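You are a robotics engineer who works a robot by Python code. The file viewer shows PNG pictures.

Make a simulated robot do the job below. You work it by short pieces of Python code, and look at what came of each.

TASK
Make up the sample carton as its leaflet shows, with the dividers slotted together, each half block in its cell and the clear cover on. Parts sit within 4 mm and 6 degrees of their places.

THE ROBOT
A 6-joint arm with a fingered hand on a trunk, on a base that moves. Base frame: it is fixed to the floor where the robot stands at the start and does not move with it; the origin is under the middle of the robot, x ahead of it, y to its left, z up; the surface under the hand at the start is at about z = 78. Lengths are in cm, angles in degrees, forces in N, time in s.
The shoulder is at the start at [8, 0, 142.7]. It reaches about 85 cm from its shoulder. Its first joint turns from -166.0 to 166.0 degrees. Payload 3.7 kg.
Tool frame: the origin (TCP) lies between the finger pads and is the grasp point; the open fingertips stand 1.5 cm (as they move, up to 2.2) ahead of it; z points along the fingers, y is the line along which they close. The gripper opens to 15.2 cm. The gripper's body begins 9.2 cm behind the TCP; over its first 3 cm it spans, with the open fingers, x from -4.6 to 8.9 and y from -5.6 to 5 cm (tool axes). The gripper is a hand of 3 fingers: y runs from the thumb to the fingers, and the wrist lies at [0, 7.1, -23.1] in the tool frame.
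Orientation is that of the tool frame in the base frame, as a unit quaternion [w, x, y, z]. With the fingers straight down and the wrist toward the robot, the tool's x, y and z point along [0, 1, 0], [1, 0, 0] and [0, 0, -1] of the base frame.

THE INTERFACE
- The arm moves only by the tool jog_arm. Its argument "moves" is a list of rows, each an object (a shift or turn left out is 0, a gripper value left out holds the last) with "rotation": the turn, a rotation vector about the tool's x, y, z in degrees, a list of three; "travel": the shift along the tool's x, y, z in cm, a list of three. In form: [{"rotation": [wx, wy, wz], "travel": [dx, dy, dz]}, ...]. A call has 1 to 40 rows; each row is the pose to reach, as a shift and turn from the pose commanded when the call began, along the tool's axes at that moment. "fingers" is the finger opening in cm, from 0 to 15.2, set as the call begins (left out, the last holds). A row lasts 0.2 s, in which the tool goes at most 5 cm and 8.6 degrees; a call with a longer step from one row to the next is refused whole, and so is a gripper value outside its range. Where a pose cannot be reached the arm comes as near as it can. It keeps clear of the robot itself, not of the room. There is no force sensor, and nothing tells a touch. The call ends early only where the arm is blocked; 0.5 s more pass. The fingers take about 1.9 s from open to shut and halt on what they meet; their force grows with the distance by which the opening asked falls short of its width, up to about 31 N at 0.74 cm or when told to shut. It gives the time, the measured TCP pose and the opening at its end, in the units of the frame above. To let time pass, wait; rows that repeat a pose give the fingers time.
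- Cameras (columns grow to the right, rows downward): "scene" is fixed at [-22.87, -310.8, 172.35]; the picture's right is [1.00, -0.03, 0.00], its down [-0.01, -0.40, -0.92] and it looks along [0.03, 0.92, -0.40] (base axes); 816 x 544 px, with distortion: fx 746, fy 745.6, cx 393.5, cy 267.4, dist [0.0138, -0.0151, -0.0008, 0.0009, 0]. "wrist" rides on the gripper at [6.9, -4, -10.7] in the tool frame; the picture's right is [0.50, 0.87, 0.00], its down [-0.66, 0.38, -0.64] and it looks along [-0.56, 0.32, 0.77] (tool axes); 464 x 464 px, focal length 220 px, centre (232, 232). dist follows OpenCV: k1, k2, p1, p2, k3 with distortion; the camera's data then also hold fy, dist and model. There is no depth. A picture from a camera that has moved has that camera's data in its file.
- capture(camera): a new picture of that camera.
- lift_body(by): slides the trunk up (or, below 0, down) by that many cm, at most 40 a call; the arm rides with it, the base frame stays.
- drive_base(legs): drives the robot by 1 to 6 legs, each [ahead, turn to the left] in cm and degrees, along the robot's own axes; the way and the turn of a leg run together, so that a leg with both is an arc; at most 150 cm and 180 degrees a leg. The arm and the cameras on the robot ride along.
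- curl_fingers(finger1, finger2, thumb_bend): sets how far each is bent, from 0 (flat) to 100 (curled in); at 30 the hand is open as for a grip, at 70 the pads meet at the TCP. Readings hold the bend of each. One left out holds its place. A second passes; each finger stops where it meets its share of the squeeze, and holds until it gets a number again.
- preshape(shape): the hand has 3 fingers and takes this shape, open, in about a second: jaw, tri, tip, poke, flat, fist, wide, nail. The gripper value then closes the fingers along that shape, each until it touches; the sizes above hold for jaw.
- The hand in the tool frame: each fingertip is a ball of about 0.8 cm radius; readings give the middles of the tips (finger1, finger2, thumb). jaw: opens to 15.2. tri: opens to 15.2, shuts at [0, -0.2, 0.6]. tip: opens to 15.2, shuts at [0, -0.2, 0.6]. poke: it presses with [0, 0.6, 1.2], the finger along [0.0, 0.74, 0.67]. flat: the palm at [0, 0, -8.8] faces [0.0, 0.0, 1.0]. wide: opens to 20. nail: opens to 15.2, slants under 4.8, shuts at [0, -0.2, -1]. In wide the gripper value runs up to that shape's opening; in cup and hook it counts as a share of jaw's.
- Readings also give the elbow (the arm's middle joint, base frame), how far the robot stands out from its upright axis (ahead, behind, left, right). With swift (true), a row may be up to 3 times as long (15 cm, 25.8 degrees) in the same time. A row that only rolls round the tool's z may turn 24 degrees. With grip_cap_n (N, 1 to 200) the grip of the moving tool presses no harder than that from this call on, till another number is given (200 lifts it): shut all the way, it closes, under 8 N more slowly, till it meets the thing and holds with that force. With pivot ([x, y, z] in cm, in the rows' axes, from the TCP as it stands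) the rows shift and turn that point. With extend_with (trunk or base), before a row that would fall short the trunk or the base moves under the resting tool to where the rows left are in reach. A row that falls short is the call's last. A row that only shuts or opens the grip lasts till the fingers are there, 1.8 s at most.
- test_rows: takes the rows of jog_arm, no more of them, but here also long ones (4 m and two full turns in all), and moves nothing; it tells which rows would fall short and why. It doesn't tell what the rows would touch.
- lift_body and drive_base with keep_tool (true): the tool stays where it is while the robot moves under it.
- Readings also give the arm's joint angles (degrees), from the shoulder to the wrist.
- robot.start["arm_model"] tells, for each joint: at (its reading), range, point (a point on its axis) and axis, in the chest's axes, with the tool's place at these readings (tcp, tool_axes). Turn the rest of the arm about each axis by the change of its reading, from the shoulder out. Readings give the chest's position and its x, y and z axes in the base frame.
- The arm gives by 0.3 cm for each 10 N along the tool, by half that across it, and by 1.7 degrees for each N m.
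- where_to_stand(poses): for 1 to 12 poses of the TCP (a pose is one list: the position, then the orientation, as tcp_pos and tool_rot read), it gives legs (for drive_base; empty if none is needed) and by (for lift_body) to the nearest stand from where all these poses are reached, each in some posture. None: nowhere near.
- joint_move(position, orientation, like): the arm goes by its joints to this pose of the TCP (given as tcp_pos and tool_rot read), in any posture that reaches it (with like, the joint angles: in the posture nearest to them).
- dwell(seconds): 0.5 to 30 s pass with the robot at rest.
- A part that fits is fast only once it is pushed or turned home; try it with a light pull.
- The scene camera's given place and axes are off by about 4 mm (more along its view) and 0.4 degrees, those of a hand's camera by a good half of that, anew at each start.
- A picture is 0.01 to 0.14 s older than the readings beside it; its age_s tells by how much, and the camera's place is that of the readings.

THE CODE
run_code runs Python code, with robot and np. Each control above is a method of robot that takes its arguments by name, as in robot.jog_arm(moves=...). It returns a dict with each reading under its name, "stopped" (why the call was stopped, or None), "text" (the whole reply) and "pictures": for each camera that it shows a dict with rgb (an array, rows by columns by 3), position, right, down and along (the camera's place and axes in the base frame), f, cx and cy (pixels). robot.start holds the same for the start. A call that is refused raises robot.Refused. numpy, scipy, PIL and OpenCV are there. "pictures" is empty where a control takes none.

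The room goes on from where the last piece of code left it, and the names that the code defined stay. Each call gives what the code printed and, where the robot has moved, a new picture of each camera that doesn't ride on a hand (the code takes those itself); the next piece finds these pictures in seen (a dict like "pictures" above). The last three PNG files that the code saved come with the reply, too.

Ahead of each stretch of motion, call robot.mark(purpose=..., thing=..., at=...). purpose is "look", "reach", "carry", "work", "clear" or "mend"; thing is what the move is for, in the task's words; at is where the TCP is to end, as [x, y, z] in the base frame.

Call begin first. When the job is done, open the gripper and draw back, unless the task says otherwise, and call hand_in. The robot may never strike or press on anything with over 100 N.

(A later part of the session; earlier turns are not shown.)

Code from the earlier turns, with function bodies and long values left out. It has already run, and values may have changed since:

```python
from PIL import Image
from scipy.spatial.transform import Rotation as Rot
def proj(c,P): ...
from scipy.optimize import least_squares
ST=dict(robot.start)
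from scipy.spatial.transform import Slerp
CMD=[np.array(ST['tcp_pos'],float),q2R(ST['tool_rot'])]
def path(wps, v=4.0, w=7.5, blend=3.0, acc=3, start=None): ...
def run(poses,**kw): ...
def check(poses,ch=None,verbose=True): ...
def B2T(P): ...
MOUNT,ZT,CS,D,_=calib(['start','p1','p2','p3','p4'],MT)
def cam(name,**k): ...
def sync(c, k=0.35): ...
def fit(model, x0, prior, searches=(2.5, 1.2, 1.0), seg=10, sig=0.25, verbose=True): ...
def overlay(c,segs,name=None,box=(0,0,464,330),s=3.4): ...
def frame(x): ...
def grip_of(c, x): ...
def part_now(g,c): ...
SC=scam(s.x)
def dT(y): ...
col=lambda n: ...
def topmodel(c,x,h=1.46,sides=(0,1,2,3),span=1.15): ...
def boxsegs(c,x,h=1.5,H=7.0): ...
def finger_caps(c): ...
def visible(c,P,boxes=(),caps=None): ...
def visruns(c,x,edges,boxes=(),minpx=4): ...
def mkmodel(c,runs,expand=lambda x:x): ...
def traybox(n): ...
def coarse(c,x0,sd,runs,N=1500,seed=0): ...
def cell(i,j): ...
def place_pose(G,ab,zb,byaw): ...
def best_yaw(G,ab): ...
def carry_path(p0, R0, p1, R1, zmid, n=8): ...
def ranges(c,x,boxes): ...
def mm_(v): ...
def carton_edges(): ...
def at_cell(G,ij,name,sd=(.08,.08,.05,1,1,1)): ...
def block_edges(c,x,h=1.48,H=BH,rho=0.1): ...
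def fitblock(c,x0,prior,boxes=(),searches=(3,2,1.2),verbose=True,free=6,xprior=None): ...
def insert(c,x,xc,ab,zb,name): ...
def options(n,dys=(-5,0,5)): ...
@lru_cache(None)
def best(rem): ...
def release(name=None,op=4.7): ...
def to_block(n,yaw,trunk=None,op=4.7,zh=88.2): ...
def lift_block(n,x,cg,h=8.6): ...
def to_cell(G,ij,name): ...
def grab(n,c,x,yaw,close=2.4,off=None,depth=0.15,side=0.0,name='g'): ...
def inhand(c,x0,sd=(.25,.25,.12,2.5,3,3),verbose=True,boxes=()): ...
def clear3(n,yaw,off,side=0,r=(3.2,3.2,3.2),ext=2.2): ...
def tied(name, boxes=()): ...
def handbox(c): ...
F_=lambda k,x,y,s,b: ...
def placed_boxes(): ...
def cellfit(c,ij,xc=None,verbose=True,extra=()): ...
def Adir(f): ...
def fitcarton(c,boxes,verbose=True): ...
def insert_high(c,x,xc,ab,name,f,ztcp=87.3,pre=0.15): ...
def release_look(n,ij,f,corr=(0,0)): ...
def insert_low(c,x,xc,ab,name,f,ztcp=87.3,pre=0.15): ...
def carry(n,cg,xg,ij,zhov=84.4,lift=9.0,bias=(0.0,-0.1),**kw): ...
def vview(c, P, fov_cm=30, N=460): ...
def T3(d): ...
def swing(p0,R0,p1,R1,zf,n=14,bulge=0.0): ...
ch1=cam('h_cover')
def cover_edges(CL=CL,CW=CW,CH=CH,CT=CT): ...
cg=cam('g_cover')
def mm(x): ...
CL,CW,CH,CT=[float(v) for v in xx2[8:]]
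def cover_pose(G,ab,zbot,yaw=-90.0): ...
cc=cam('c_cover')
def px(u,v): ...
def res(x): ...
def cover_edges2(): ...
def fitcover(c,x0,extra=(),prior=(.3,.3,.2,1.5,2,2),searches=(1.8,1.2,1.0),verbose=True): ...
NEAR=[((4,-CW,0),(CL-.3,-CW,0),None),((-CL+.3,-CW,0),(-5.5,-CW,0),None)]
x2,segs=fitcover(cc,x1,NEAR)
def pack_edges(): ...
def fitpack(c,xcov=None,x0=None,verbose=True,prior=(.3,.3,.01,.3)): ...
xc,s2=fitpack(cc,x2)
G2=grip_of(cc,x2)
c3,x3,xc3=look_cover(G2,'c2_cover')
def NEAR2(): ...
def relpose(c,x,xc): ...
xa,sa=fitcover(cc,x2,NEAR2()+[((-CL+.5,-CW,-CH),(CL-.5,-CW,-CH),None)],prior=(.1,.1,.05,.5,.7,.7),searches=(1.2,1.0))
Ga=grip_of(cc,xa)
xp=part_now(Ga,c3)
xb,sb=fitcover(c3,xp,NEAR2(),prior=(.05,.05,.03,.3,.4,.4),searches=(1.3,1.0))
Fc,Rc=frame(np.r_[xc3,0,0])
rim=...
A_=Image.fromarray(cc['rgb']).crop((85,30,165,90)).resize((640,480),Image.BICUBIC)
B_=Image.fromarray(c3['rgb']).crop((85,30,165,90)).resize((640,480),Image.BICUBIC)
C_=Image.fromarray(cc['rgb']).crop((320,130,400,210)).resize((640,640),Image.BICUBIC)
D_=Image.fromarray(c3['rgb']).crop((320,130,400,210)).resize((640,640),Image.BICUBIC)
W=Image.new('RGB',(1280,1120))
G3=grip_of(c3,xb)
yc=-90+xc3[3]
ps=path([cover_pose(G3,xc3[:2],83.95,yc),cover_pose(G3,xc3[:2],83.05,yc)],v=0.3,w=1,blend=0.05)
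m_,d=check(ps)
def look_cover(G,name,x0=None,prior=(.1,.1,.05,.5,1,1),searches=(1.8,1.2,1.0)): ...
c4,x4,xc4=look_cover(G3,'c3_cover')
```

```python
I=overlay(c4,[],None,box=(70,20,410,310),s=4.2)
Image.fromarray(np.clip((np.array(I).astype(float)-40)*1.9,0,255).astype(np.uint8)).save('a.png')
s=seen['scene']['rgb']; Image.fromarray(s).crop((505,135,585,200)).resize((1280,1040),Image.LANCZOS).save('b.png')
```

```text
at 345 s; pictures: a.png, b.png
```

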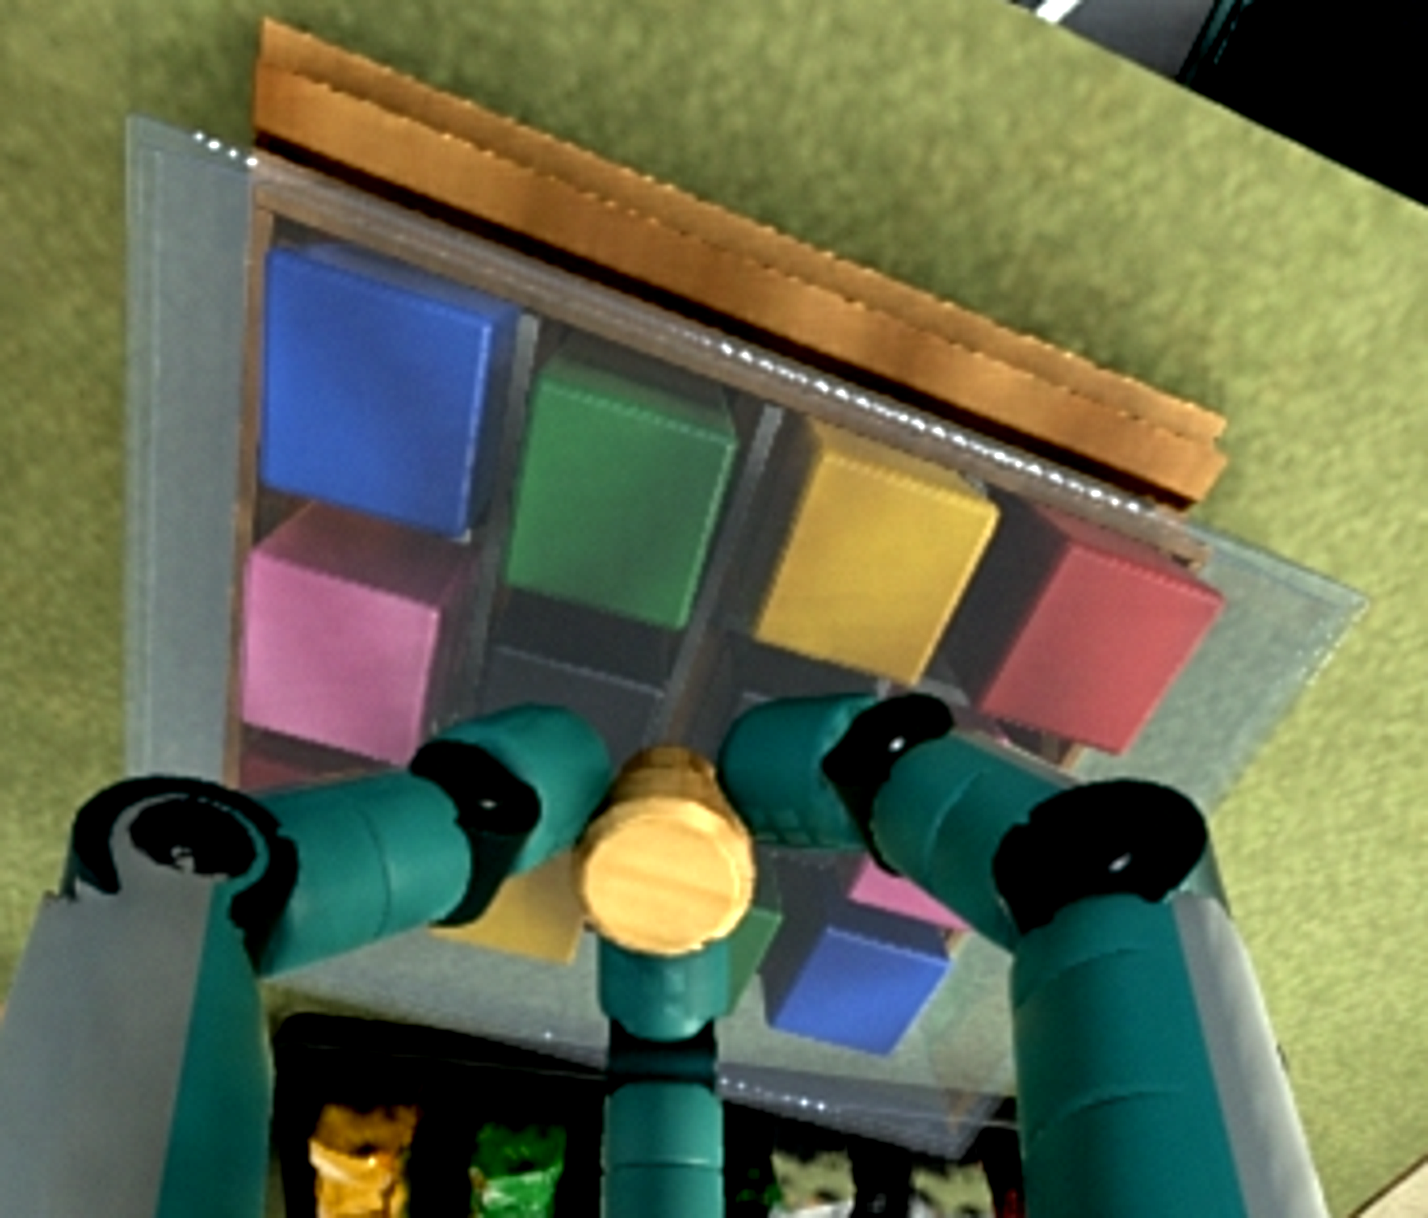

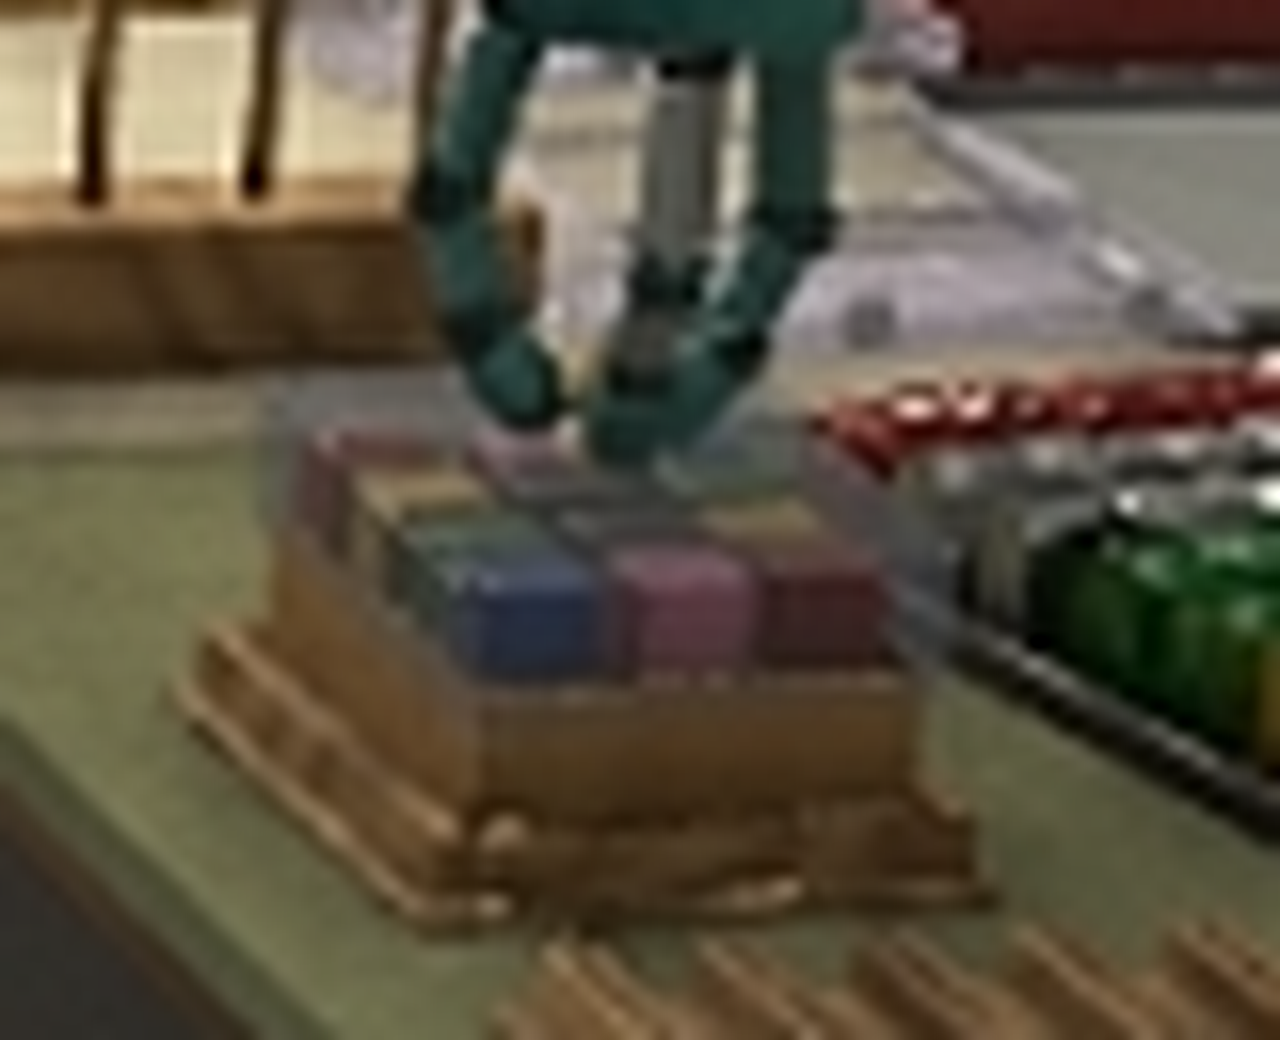

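```python
def px(u,v): return np.array([u,v])/4.2+[70,20]
def handfit(c,x0,LN,PT=()):
    def res(x):
        F,R=frame(x); r=[]
        for A,B,pts in LN:
            a,b=proj(c,[F(*A),F(*B)]); t=(b-a)/np.linalg.norm(b-a); r+=[(px(*p)-a)@[-t[1],t[0]] for p in pts]
        for A,p in PT: r+=list(proj(c,[F(*A)])[0]-px(*p))
        return np.array(r)
    s=least_squares(res,x0); print(s.x,s.fun.round(1)); return s.x
LN=[((CL,-CW,0),(CL,CW,0),[(127,300),(128,760)]),((-CL,-CW,0),(-CL,CW,0),[(1340,642),(1215,812)]),
    ((CL-CT,-CW,-CH),(CL-CT,CW,-CH),[(248,200),(222,770)]),
    ((-CL,CW,0),(CL,CW,0),[(280,987),(400,1017),(600,1064),(725,1096),(900,1142)])]
PTS=[((CL,-CW,0),(127,112)),((-CL,-CW,0),(1370,598)),((-CL,CW,0),(968,1158))]
xp=part_now(G3,c4); x4=handfit(c4,xp,LN,PTS); relpose(c4,x4,xc4)
x4,segs=fitcover(c4,x4,NEAR2(),prior=(.1,.1,.05,.5,1,1),searches=(1.3,1.0)); relpose(c4,x4,xc4)
print('grip pt',B2T(frame(x4)[0](0,0,1.7)),'pred',B2T(frame(xp)[0](0,0,1.7)))
overlay(c4,segs,'a.png',box=(70,20,410,310),s=4.2)
```

```text
[ 41.94 -22.49  87.02 -90.11   0.2    1.79] [-1.5 -1.5 -0.2 -0.6  5.7  2.3  1.9  1.3  0.9  0.  -1.5 -1.6 -0.5  0.4 -0.1 -1.7 -2. ]
skirt centre off [ 0.14  0.06 -0.6 ] dyaw -0.13 tilt [0.2  1.79]
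inner corners [array([ 6.07, -8.21, -0.44]), array([-5.82, -8.18, -0.81]), array([ 6.11,  8.3 , -0.38]), array([-5.79,  8.32, -0.75])]
x [ 41.94 -22.41  86.99 -90.02  -0.13   1.92] 
sd [0.01 0.02 0.01 0.05 0.24 0.16] 
res [(14, 0.04), (3, -0.19), (8, 0.2), (1, -0.89), (1, -0.78), (2, 0.85), (4, 0.2), (2, 0.14), (2, -0.06)]
skirt centre off [ 0.15  0.11 -0.63] dyaw -0.03 tilt [-0.13  1.92]
inner corners [array([ 6.09, -8.15, -0.41]), array([-5.8 , -8.15, -0.81]), array([ 6.1 ,  8.36, -0.45]), array([-5.79,  8.36, -0.85])]
grip pt [ 41.88 -22.41  88.69] pred [ 41.87 -22.54  88.63]
at 345 s; pictures: a.png
```

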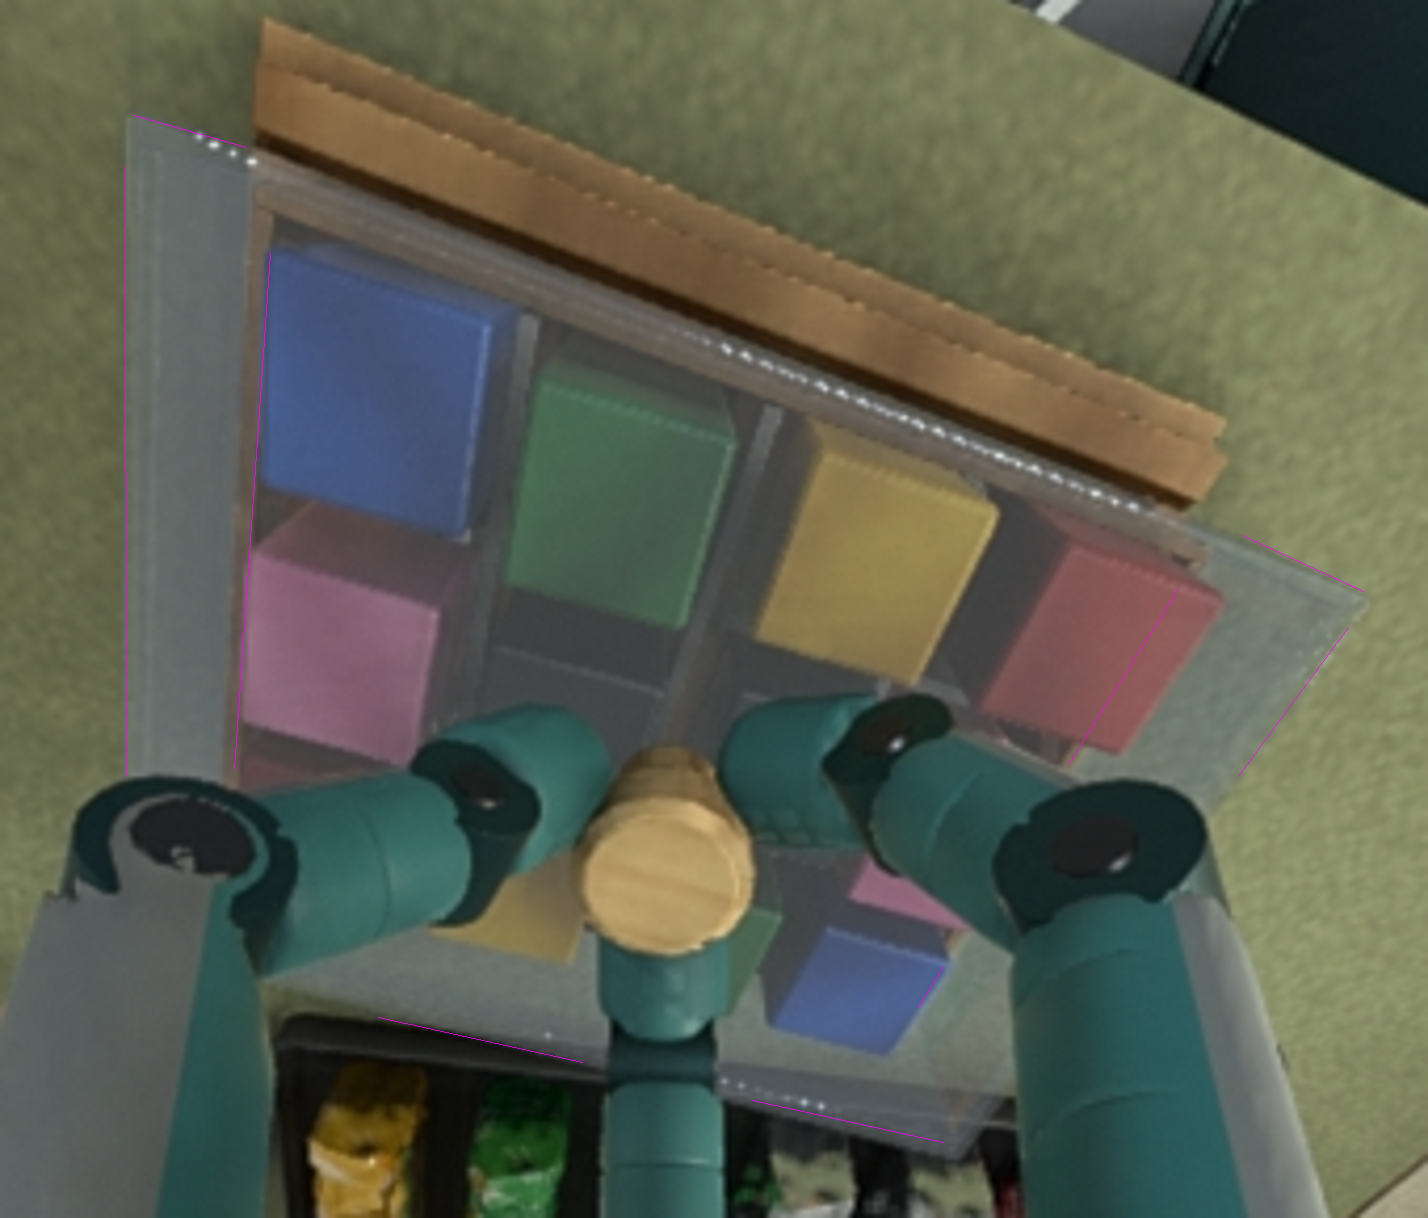

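```python
def OUT(): return [((CL,-CW+.3,0),(CL,CW-.5,0),None),((-CL,-CW+.3,0),(-CL,CW-.3,0),None),((-CL+.3,CW,0),(CL-.5,CW,0),None)]+NEAR2()
def fitcover2(c,x0,searches=(1.5,1.1,1.0),prior=(.3,.3,.3,1.5,3,3)):
    kb=[(np.r_[B2T(frame(x0)[0](0,0,2.9)),x0[3:]],1.3,3.0)]
    m=mkmodel(c,visruns(c,x0,OUT(),kb)); x=fit(m,x0,prior,searches=searches); return x,m(x)
x4h=handfit(c4,xp,[LN[0],LN[1],LN[3]],PTS); relpose(c4,x4h,xc4)
x4,segs=fitcover2(c4,x4h); relpose(c4,x4,xc4)
print('grip pt',B2T(frame(x4)[0](0,0,1.7)),'pred',B2T(frame(xp)[0](0,0,1.7)))
xb2,_=fitcover2(c3,xb); relpose(c3,xb2,xc3); print('grip pt',B2T(frame(xb2)[0](0,0,1.7)),B2T(frame(xb)[0](0,0,1.7)))
F,R=frame(x4); Fc,Rc=frame(np.r_[xc4,0,0])
rim=[(c4,Fc(*A),Fc(*B),None) for A,B in [((-5.85,-8.15,0),(-5.85,8.15,0)),((-5.85,-8.15,0),(5.85,-8.15,0)),((-5.85,8.15,0),(5.85,8.15,0))]]
overlay(c4,segs+rim,'a.png',box=(70,20,410,310),s=4.2)
# scene view with the fitted skirt
sc_=dict(SC); sc_['rgb']=seen['scene']['rgb']
sk=[(F(sx*CL,-CW,z),F(sx*CL,CW,z)) for sx in (1,-1) for z in (0,-CH)]+[(F(CL,sy*CW,z),F(-CL,sy*CW,z)) for sy in (1,-1) for z in (0,-CH)]
overlay(sc_,[np.array(s) for s in sk],'b.png',box=(505,135,585,200),s=16)
```

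```text
[ 41.93 -22.57  86.94 -89.85   1.98   2.24] [ 0.2 -0.2 -0.1 -0.1  0.1  0.   0.6  0.4 -0.3  0.3  0.3  0.9 -0.6 -1.4 -0.4]
skirt centre off [ 0.17  0.1  -0.68] dyaw 0.14 tilt [1.98 2.24]
inner corners [array([ 6.13, -8.15, -0.73]), array([-5.76, -8.16, -1.19]), array([ 6.09,  8.35, -0.16]), array([-5.8 ,  8.34, -0.62])]
x [ 41.93 -22.65  86.96 -89.79   2.79   2.63] 
sd [0.01 0.02 0.01 0.05 0.18 0.12] 
res [(14, 0.01), (5, 0.11), (4, -0.01), (4, -0.02), (3, -0.03), (3, -0.04)]
skirt centre off [ 0.19  0.07 -0.65] dyaw 0.19 tilt [2.79 2.63]
inner corners [array([ 6.16, -8.16, -0.78]), array([-5.73, -8.18, -1.33]), array([6.1 , 8.33, 0.02]), array([-5.79,  8.31, -0.52])]
grip pt [ 41.85 -22.73  88.65] pred [ 41.87 -22.54  88.63]
x [ 41.92 -22.61  88.15 -89.07   1.72   1.19] 
sd [0.01 0.02 0.01 0.05 0.18 0.12] 
res [(14, -0.0), (4, 0.09), (4, -0.05), (5, -0.11), (3, -0.18), (3, 0.0)]
skirt centre off [ 0.11 -0.08  0.56] dyaw 0.61 tilt [1.72 1.19]
inner corners [array([ 6.15, -8.27,  0.43]), array([-5.75, -8.39,  0.19]), array([5.97, 8.22, 0.93]), array([-5.93,  8.11,  0.68])]
grip pt [ 41.89 -22.66  89.85] [ 41.9  -22.49  89.89]
at 345 s; pictures: a.png, b.png
```

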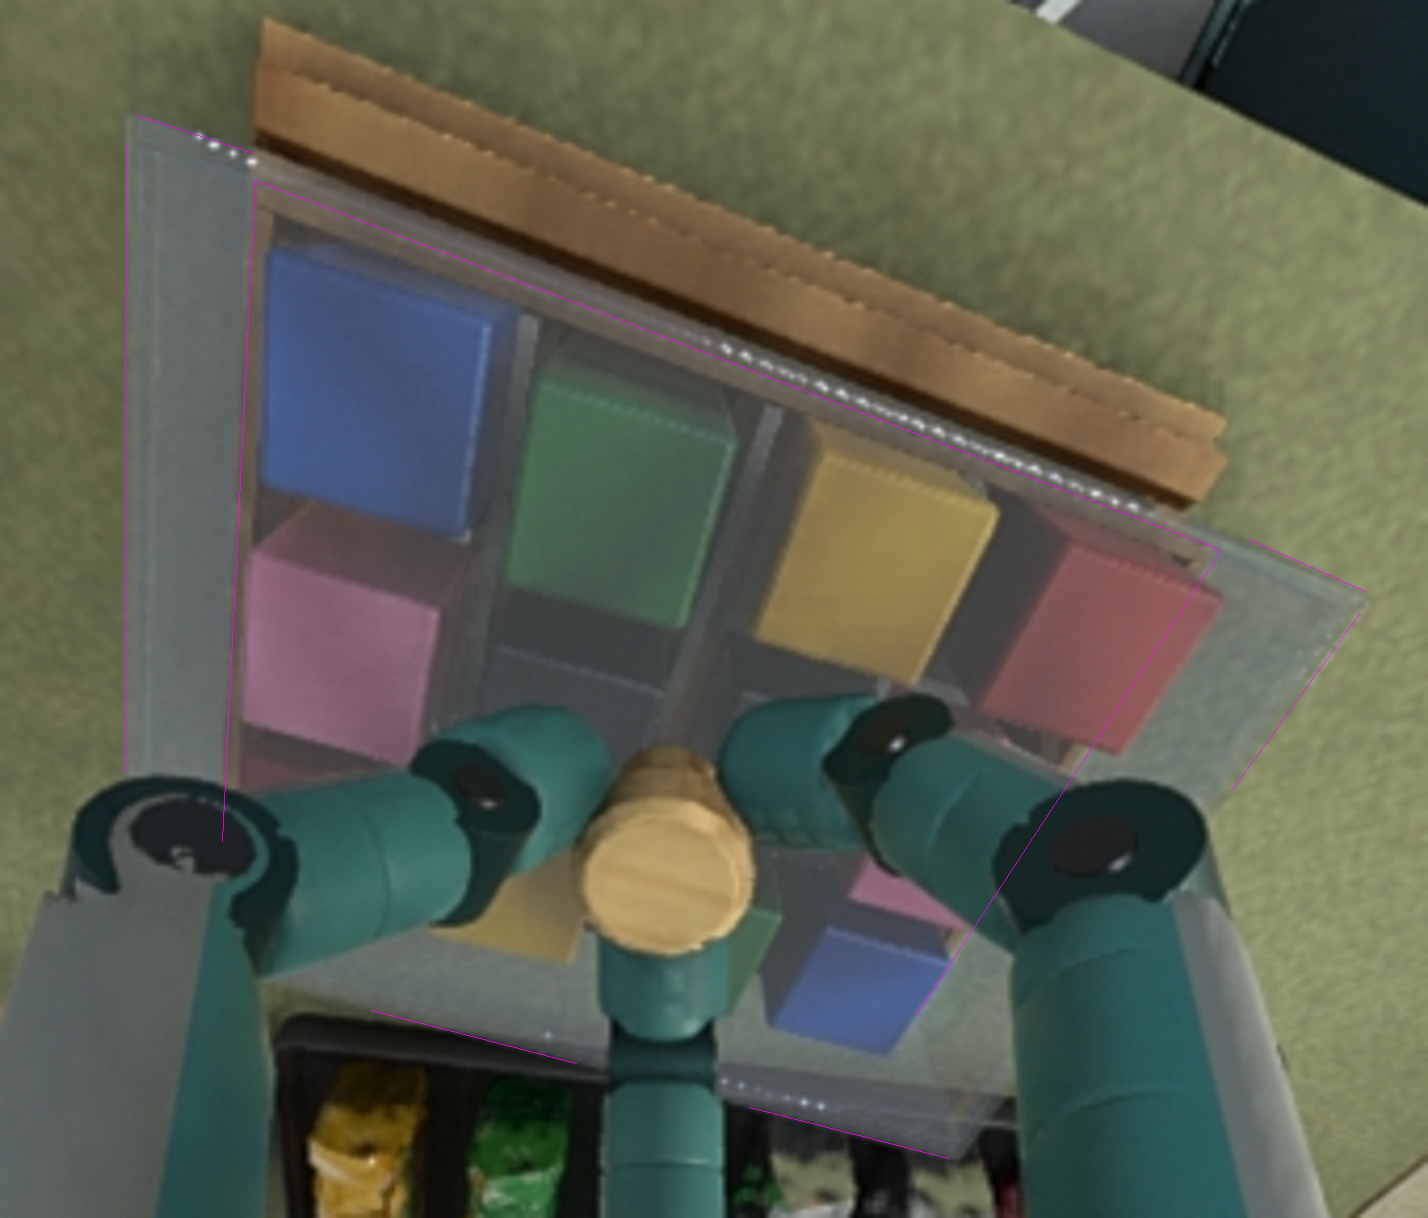

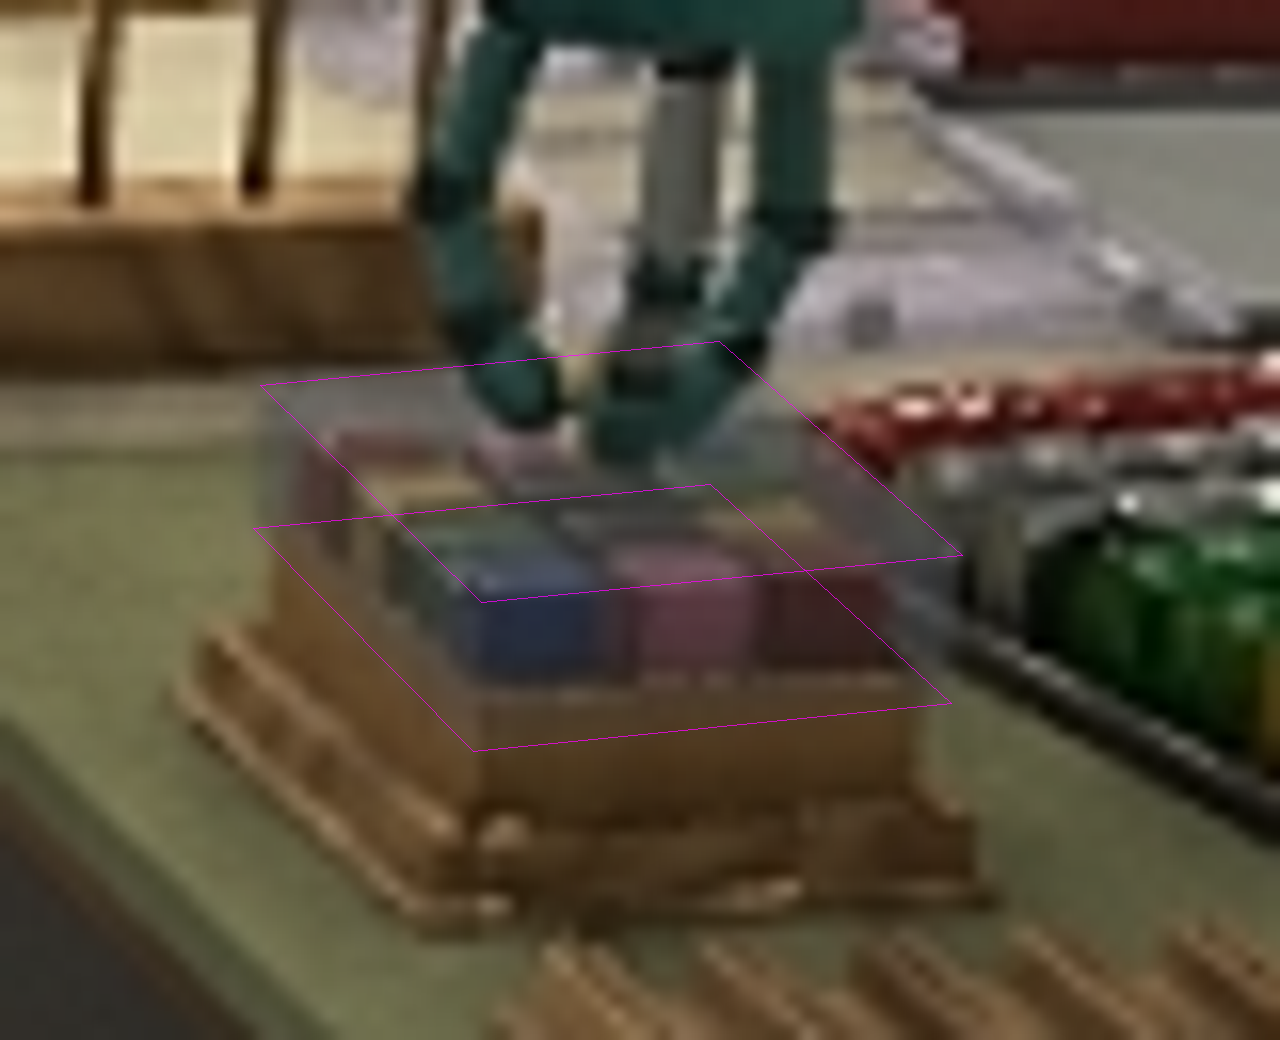

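```python
robot.mark(purpose='carry',thing='clear cover',at=list(CMD[0]-[0,0,1.0]))
x4m=np.array([41.93,-22.56,86.95,-89.9,1.6,2.1])
G4=grip_of(c4,x4m); sync(c4,1); yc=-90+xc4[3]
ab=xc4[:2]+[0.08,0.08]
ps=path([cover_pose(G4,ab,83.0,yc),cover_pose(G4,ab,82.7,yc)],v=0.3,w=0.9,blend=0.05); m_,d=check(ps); assert m_>3
print(B2T(CMD[0]),[B2T(p).round(2) for p,_ in ps])
run(ps)
c5=cam('c4_cover'); xp=part_now(G4,c5); print(xp)
xc5,_=fitpack(c5,xp,prior=(.3,.3,.1,.3))
I=overlay(c5,mkmodel(c5,visruns(c5,xp,OUT()))(xp),None,box=(70,20,410,310),s=4.2)
Image.fromarray(np.clip((np.array(I).astype(float)-30)*1.6,0,255).astype(np.uint8)).save('a.png')
x5,segs=fitcover2(c5,xp,searches=(2.5,1.3,1.0)); relpose(c5,x5,xc5)
```

```text
n 6 min margin 18.4 at 0 dmax 47.5 end [  78.    2.    0.   91.  -25.  -56. -151.]
[ 41.88 -22.7   89.05] [array([ 41.9 , -22.69,  89.05]), array([ 41.93, -22.65,  89.04]), array([ 41.98, -22.59,  89.04]), array([ 42.03, -22.54,  89.02]), array([ 42.03, -22.54,  88.83]), array([ 42.03, -22.54,  88.74])]
t 347.2 stop None p [ 44.99 -15.81  88.78] d [0.06 0.19 0.04] yaw 86.8 zax [-5.48 -3.28] dR [ 0.23 -0.18 -0.03] open 2.38 q [78.0, 1.7, 0.0, 92.0, -24.7, -56.6, -150.7] elb [37.97, 17.01, 112.77]
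[ 42.05 -22.35  86.71 -90.08   0.24   0.13]
pack [ 41.94 -22.52  83.66  -0.13] 30
x [ 42.12 -22.44  86.69 -90.1    0.37   0.79] 
sd [0.01 0.02 0.01 0.06 0.2  0.13] 
res [(15, 0.01), (4, -0.11), (3, -0.12), (3, -0.06), (2, -0.24), (3, -0.15)]
skirt centre off [ 0.23  0.11 -0.92] dyaw 0.03 tilt [0.37 0.79]
inner corners [array([ 6.18, -8.14, -0.89]), array([-5.72, -8.15, -1.05]), array([ 6.17,  8.36, -0.78]), array([-5.73,  8.36, -0.95])]
at 347 s; pictures: scene, a.png
```

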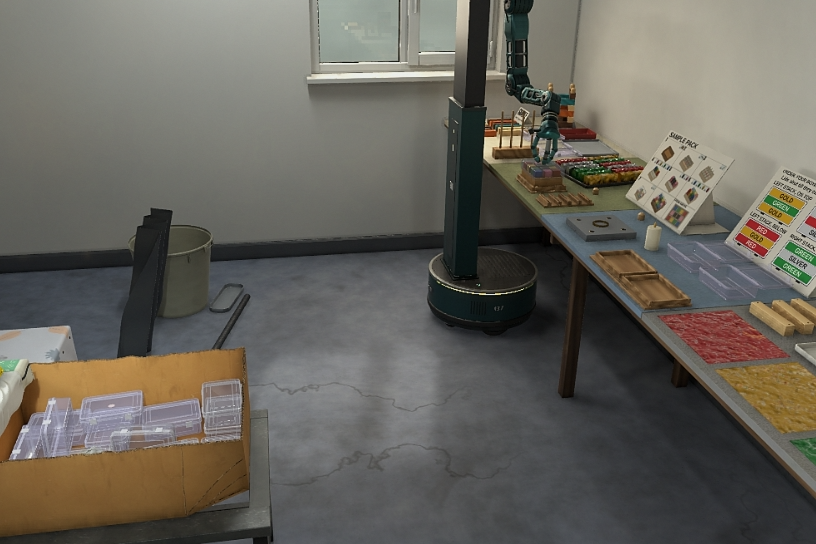

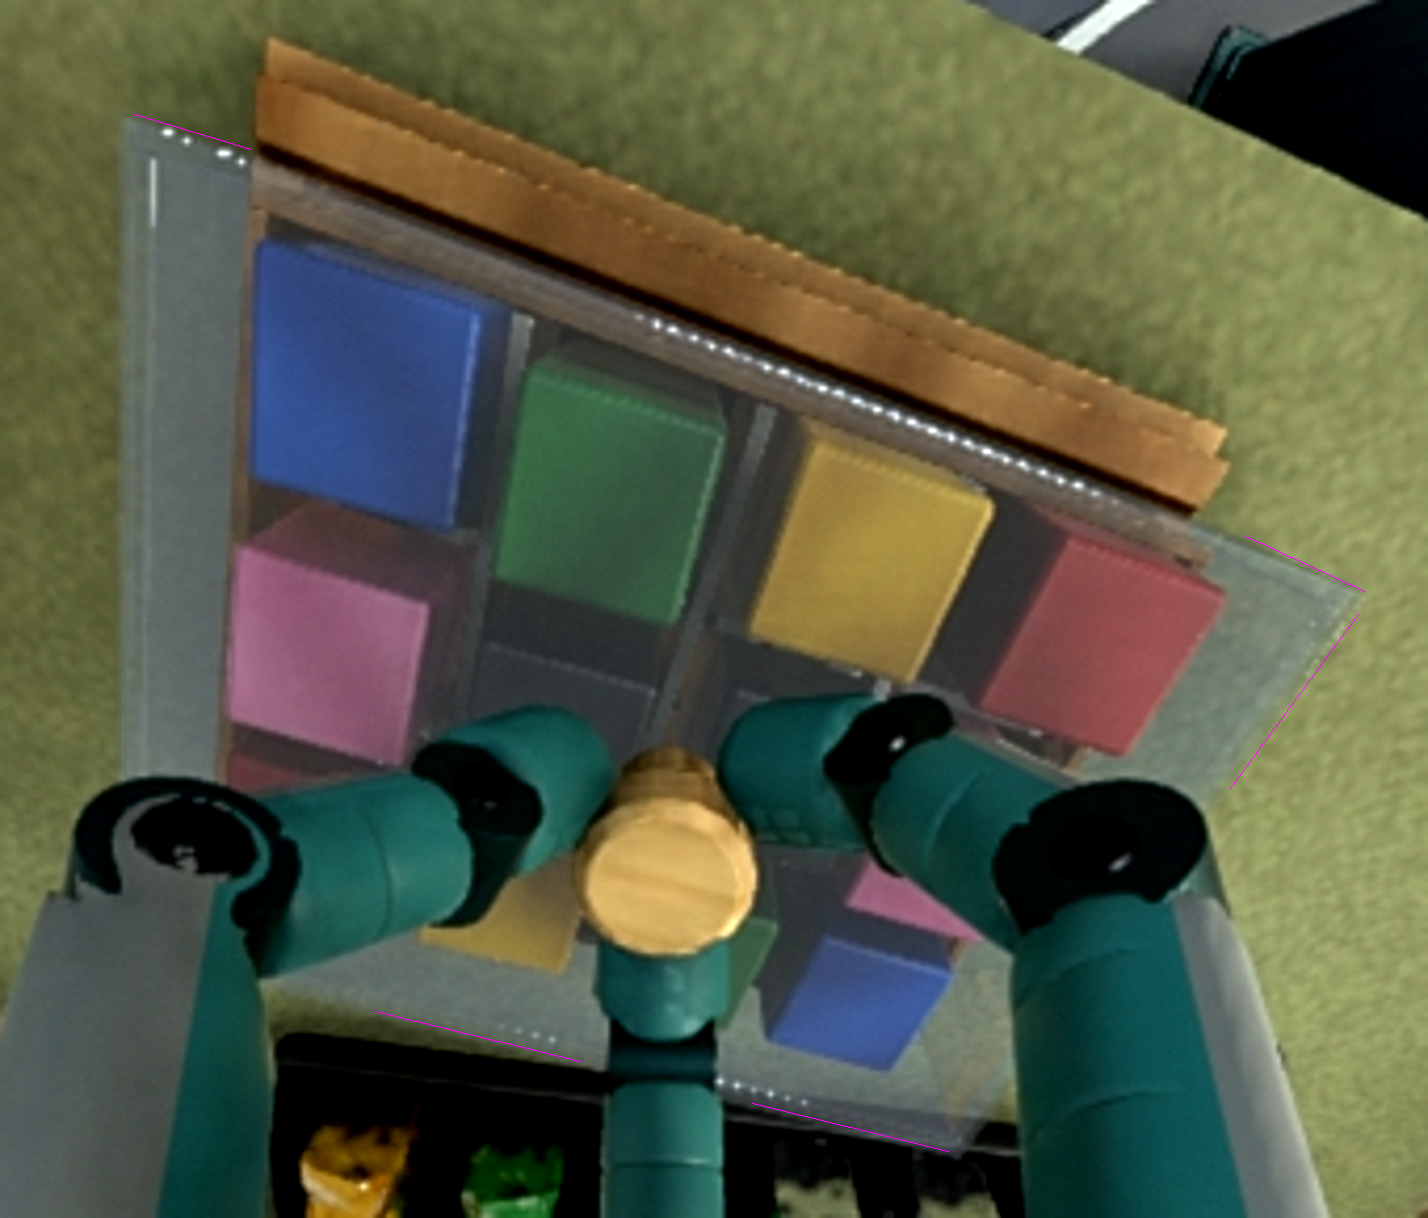

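```python
G5=grip_of(c5,(x5+xp)/2); sync(c5,1); yc=-90+xc5[3]
robot.mark(purpose='work',thing='clear cover',at=list(CMD[0]-[0,0,0.8]))
ps=path([cover_pose(G5,xc5[:2]+[0.04,0.03],85.85-CH,yc)],v=0.25,w=0.9,blend=0.05); m_,d=check(ps); assert m_>3
run(ps)
c6=cam('c5_cover'); xp=part_now(G5,c6); print(xp)
xc6,_=fitpack(c6,xp,prior=(.3,.3,.1,.3))
I=overlay(c6,mkmodel(c6,visruns(c6,xp,OUT()))(xp),None,box=(70,20,410,310),s=4.2)
Image.fromarray(np.clip((np.array(I).astype(float)-30)*1.6,0,255).astype(np.uint8)).save('a.png')
x6,segs=fitcover2(c6,xp,searches=(2.5,1.3,1.0)); relpose(c6,x6,xc6); print(ST['fingertips'])
```

```text
n 6 min margin 21.3 at 0 dmax 48.1 end [  78.    2.    0.   90.  -26.  -55. -149.]
t 348.9 stop None p [ 44.86 -15.99  87.97] d [-0.03  0.01  0.01] yaw 86.8 zax [-5.95 -3.6 ] dR [ 0.01 -0.04 -0.01] open 2.21 q [77.8, 1.9, 0.0, 89.8, -26.0, -54.8, -149.3] elb [38.01, 17.15, 113.12]
[ 41.98 -22.46  85.83 -90.12   0.03   0.05]
pack [ 41.86 -22.48  83.57  -0.54] 33
x [ 42.02 -22.44  85.94 -89.94  -0.36   0.39] 
sd [0.01 0.02 0.01 0.07 0.17 0.13] 
res [(12, -0.06), (3, -0.01), (4, 0.01), (5, 0.0), (2, -0.12), (2, -0.04)]
skirt centre off [ 0.18  0.02 -1.58] dyaw 0.59 tilt [-0.36  0.39]
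inner corners [array([ 6.22, -8.17, -1.49]), array([-5.68, -8.29, -1.57]), array([ 6.05,  8.34, -1.59]), array([-5.85,  8.21, -1.67])]
[[1.48, 0.82, 0.41], [-1.22, 0.71, 0.26], [0.01, -1.55, 0.34]]
at 349 s; pictures: scene, a.png
```

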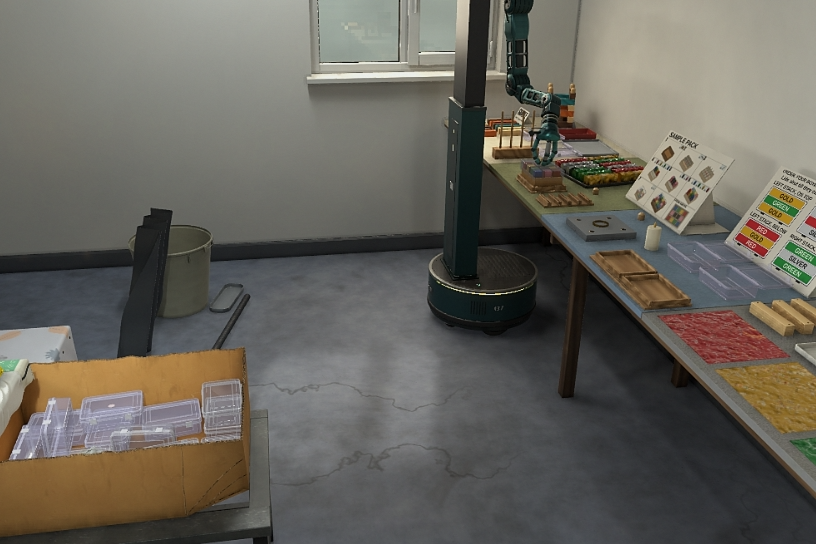

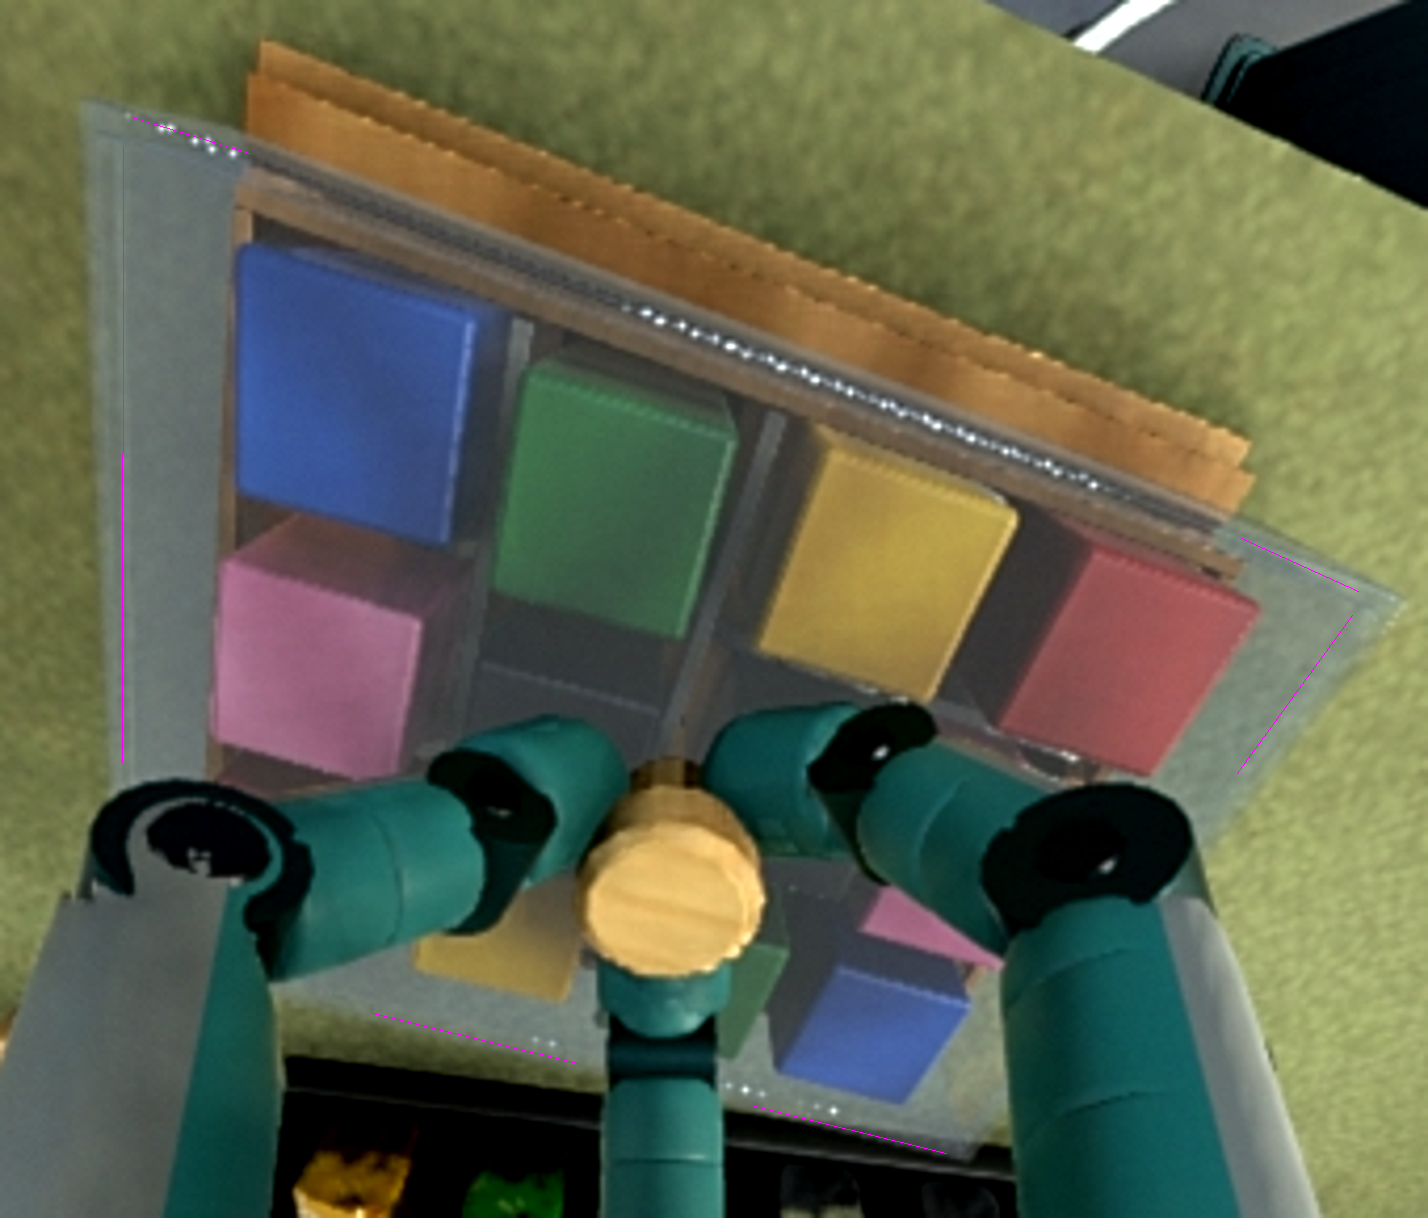

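```python
LN6=[((CL,-CW,0),(CL,CW,0),[(88,300),(108,770)]),((-CL,-CW,0),(-CL,CW,0),[(1380,632),(1220,835)])]
PT6=[((CL,-CW,0),(80,98)),((-CL,-CW,0),(1410,598)),((-CL,CW,0),(975,1160))]
x6h=handfit(c6,xp,LN6,PT6); x6,segs=fitcover2(c6,x6h); relpose(c6,x6,xc6)
# the cover's walls, seen on the table
A_=Image.fromarray(cg['rgb']).crop((80,25,200,125)).resize((720,600),Image.BICUBIC); B_=Image.fromarray(cg['rgb']).crop((290,110,410,210)).resize((720,600),Image.BICUBIC)
C_=Image.fromarray(ch1['rgb']).crop((120,35,220,235)).resize((500,1000),Image.BICUBIC).rotate(90,expand=True).resize((720,360)); D_=Image.fromarray(ch1['rgb']).crop((175,185,305,250)).resize((720,360),Image.BICUBIC)
W=Image.new('RGB',(1440,960)); W.paste(A_,(0,0)); W.paste(B_,(720,0)); W.paste(C_,(0,600)); W.paste(D_,(720,600))
Image.fromarray(np.clip((np.array(W).astype(float)-120)*2.3,0,255).astype(np.uint8)).save('a.png')
ims=[Image.fromarray(CS[k]['rgb']) for k in ('start','p1','p2','p3')]
W=Image.new('RGB',(928,928))
for i,im in enumerate(ims): W.paste(im,(464*(i%2),464*(i//2)))
W.save('b.png')
```

```text
[ 41.87 -22.33  86.45 -89.56  -1.38  -1.87] [ 0.1 -0.2  0.2  0.7  0.   0.1 -0.3 -0.4 -0.4 -0.2]
x [ 41.89 -22.44  86.38 -89.46   0.1   -2.33] 
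sd [0.01 0.02 0.01 0.04 0.16 0.1 ] 
res [(14, 0.01), (5, -0.03), (4, 0.05), (4, 0.1), (2, 0.45), (3, 0.04)]
skirt centre off [-0.14  0.04 -1.13] dyaw 1.08 tilt [ 0.1  -2.33]
inner corners [array([ 5.96, -8.1 , -1.38]), array([-5.93, -8.32, -0.9 ]), array([ 5.65,  8.41, -1.36]), array([-6.24,  8.18, -0.87])]
at 349 s; pictures: a.png, b.png
```

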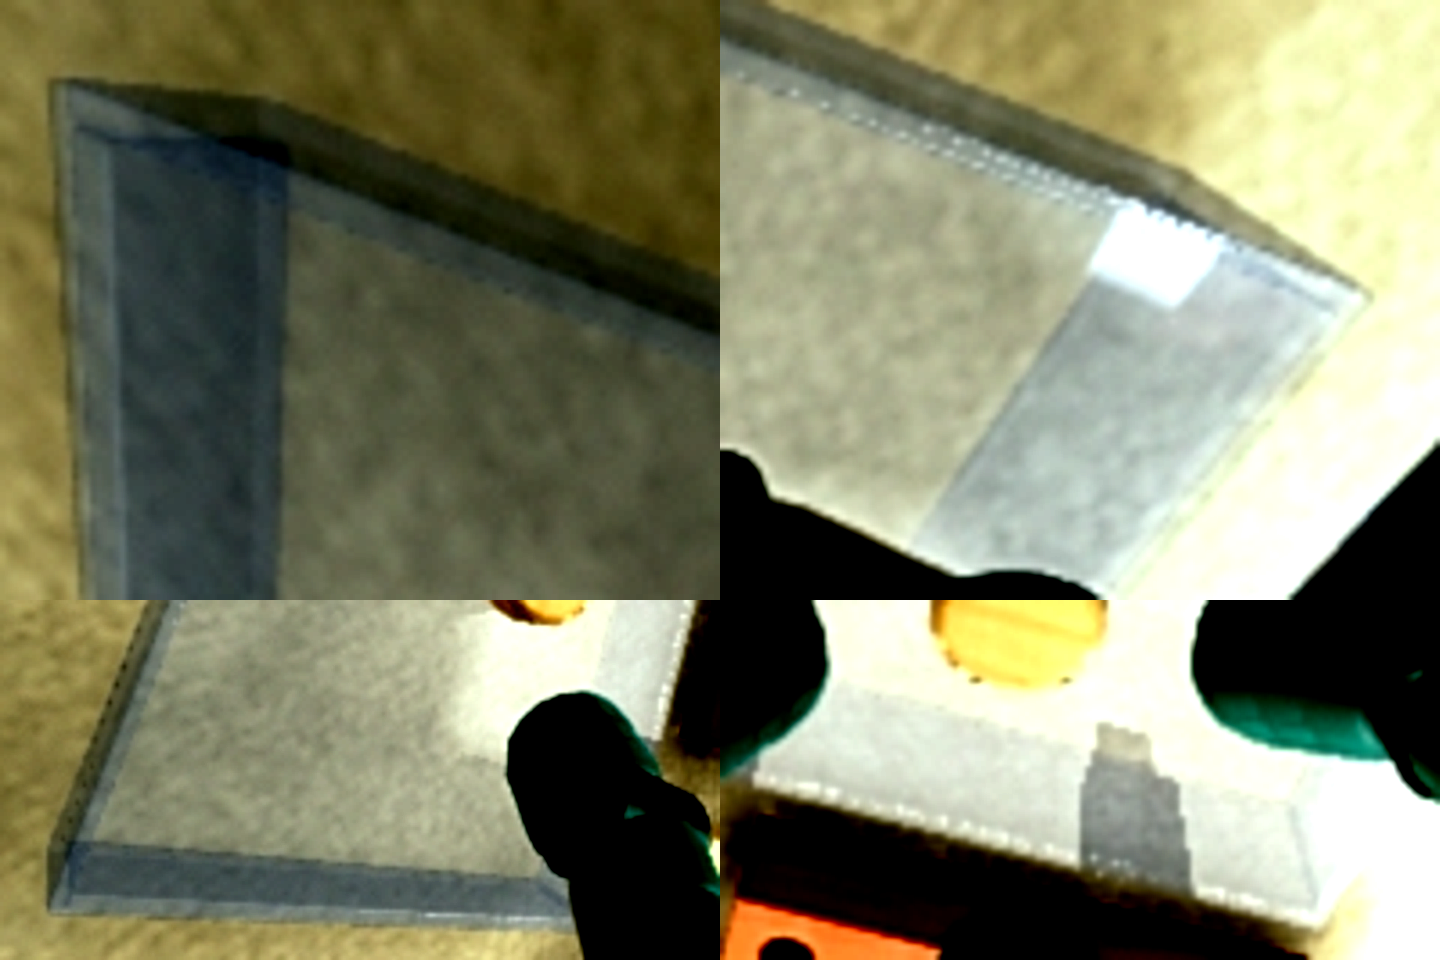

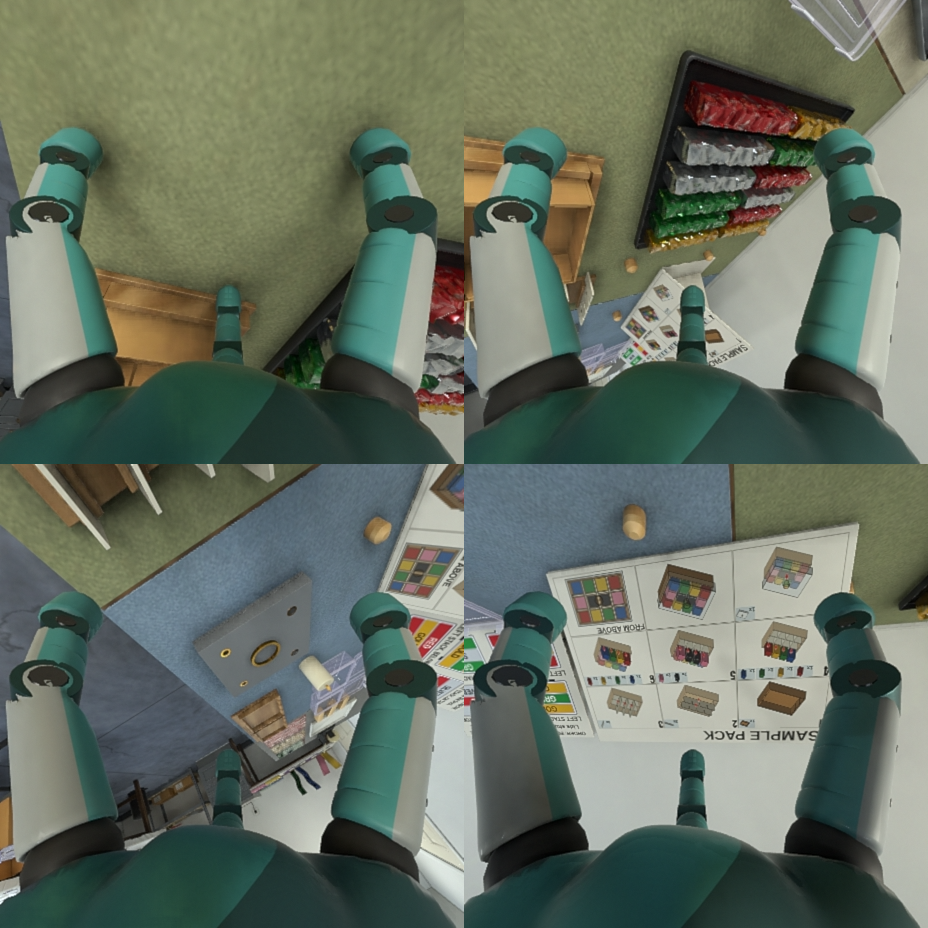

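```python
sync(c6,1); p,R=CMD
robot.mark(purpose='clear',thing='clear cover',at=list(p+[0,0,2]))
sl=Slerp([0,1],Rot.from_matrix([R,dT(78)]))
ps=[(p+[0,0,h],sl(s).as_matrix()) for h,s in ((0.02,0),(0.3,0.15),(0.9,0.5),(1.6,0.85),(2.0,1.0))]
check(ps); run(ps,fingers=4.7)
c7=cam('r_cover')
xc7,_=fitpack(c7,x6,prior=(.3,.3,.1,.3))
x0=np.r_[xc7[:2],86.1,-90+xc7[3],0,0]
I=overlay(c7,mkmodel(c7,visruns(c7,x0,OUT()))(x0),None,box=(70,20,410,310),s=4.2)
Image.fromarray(np.clip((np.array(I).astype(float)-30)*1.6,0,255).astype(np.uint8)).save('a.png')
x7,segs=fitcover2(c7,x0,searches=(3,1.5,1.0)); relpose(c7,x7,xc7)
```

```text
n 5 min margin 14.6 at 4 dmax 48.1 end [  83.    3.    0.   94.  -14.  -60. -157.]
t 351.4 stop None p [ 44.86 -15.97  89.95] d [-0.02 -0.    0.01] yaw 86.9 zax [-0.12 -0.11] dR [-0.11  0.12  0.31] open 4.73 q [82.7, 2.5, 0.0, 94.8, -14.6, -59.8, -157.3] elb [38.09, 16.59, 113.24]
pack [ 41.93 -22.6   83.5    0.06] 35
x [ 41.91 -22.57  86.11 -89.84  -0.01   0.22] 
sd [0.01 0.01 0.01 0.05 0.17 0.1 ] 
res [(14, -0.02), (5, 0.01), (2, 0.02), (4, -0.02), (5, -0.05), (2, -0.08), (2, -0.03)]
skirt centre off [-0.01  0.03 -1.33] dyaw 0.10 tilt [-0.01  0.22]
inner corners [array([ 5.96, -8.21, -1.31]), array([-5.94, -8.23, -1.35]), array([ 5.93,  8.3 , -1.31]), array([-5.97,  8.28, -1.36])]
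at 351 s; pictures: scene, a.png
```

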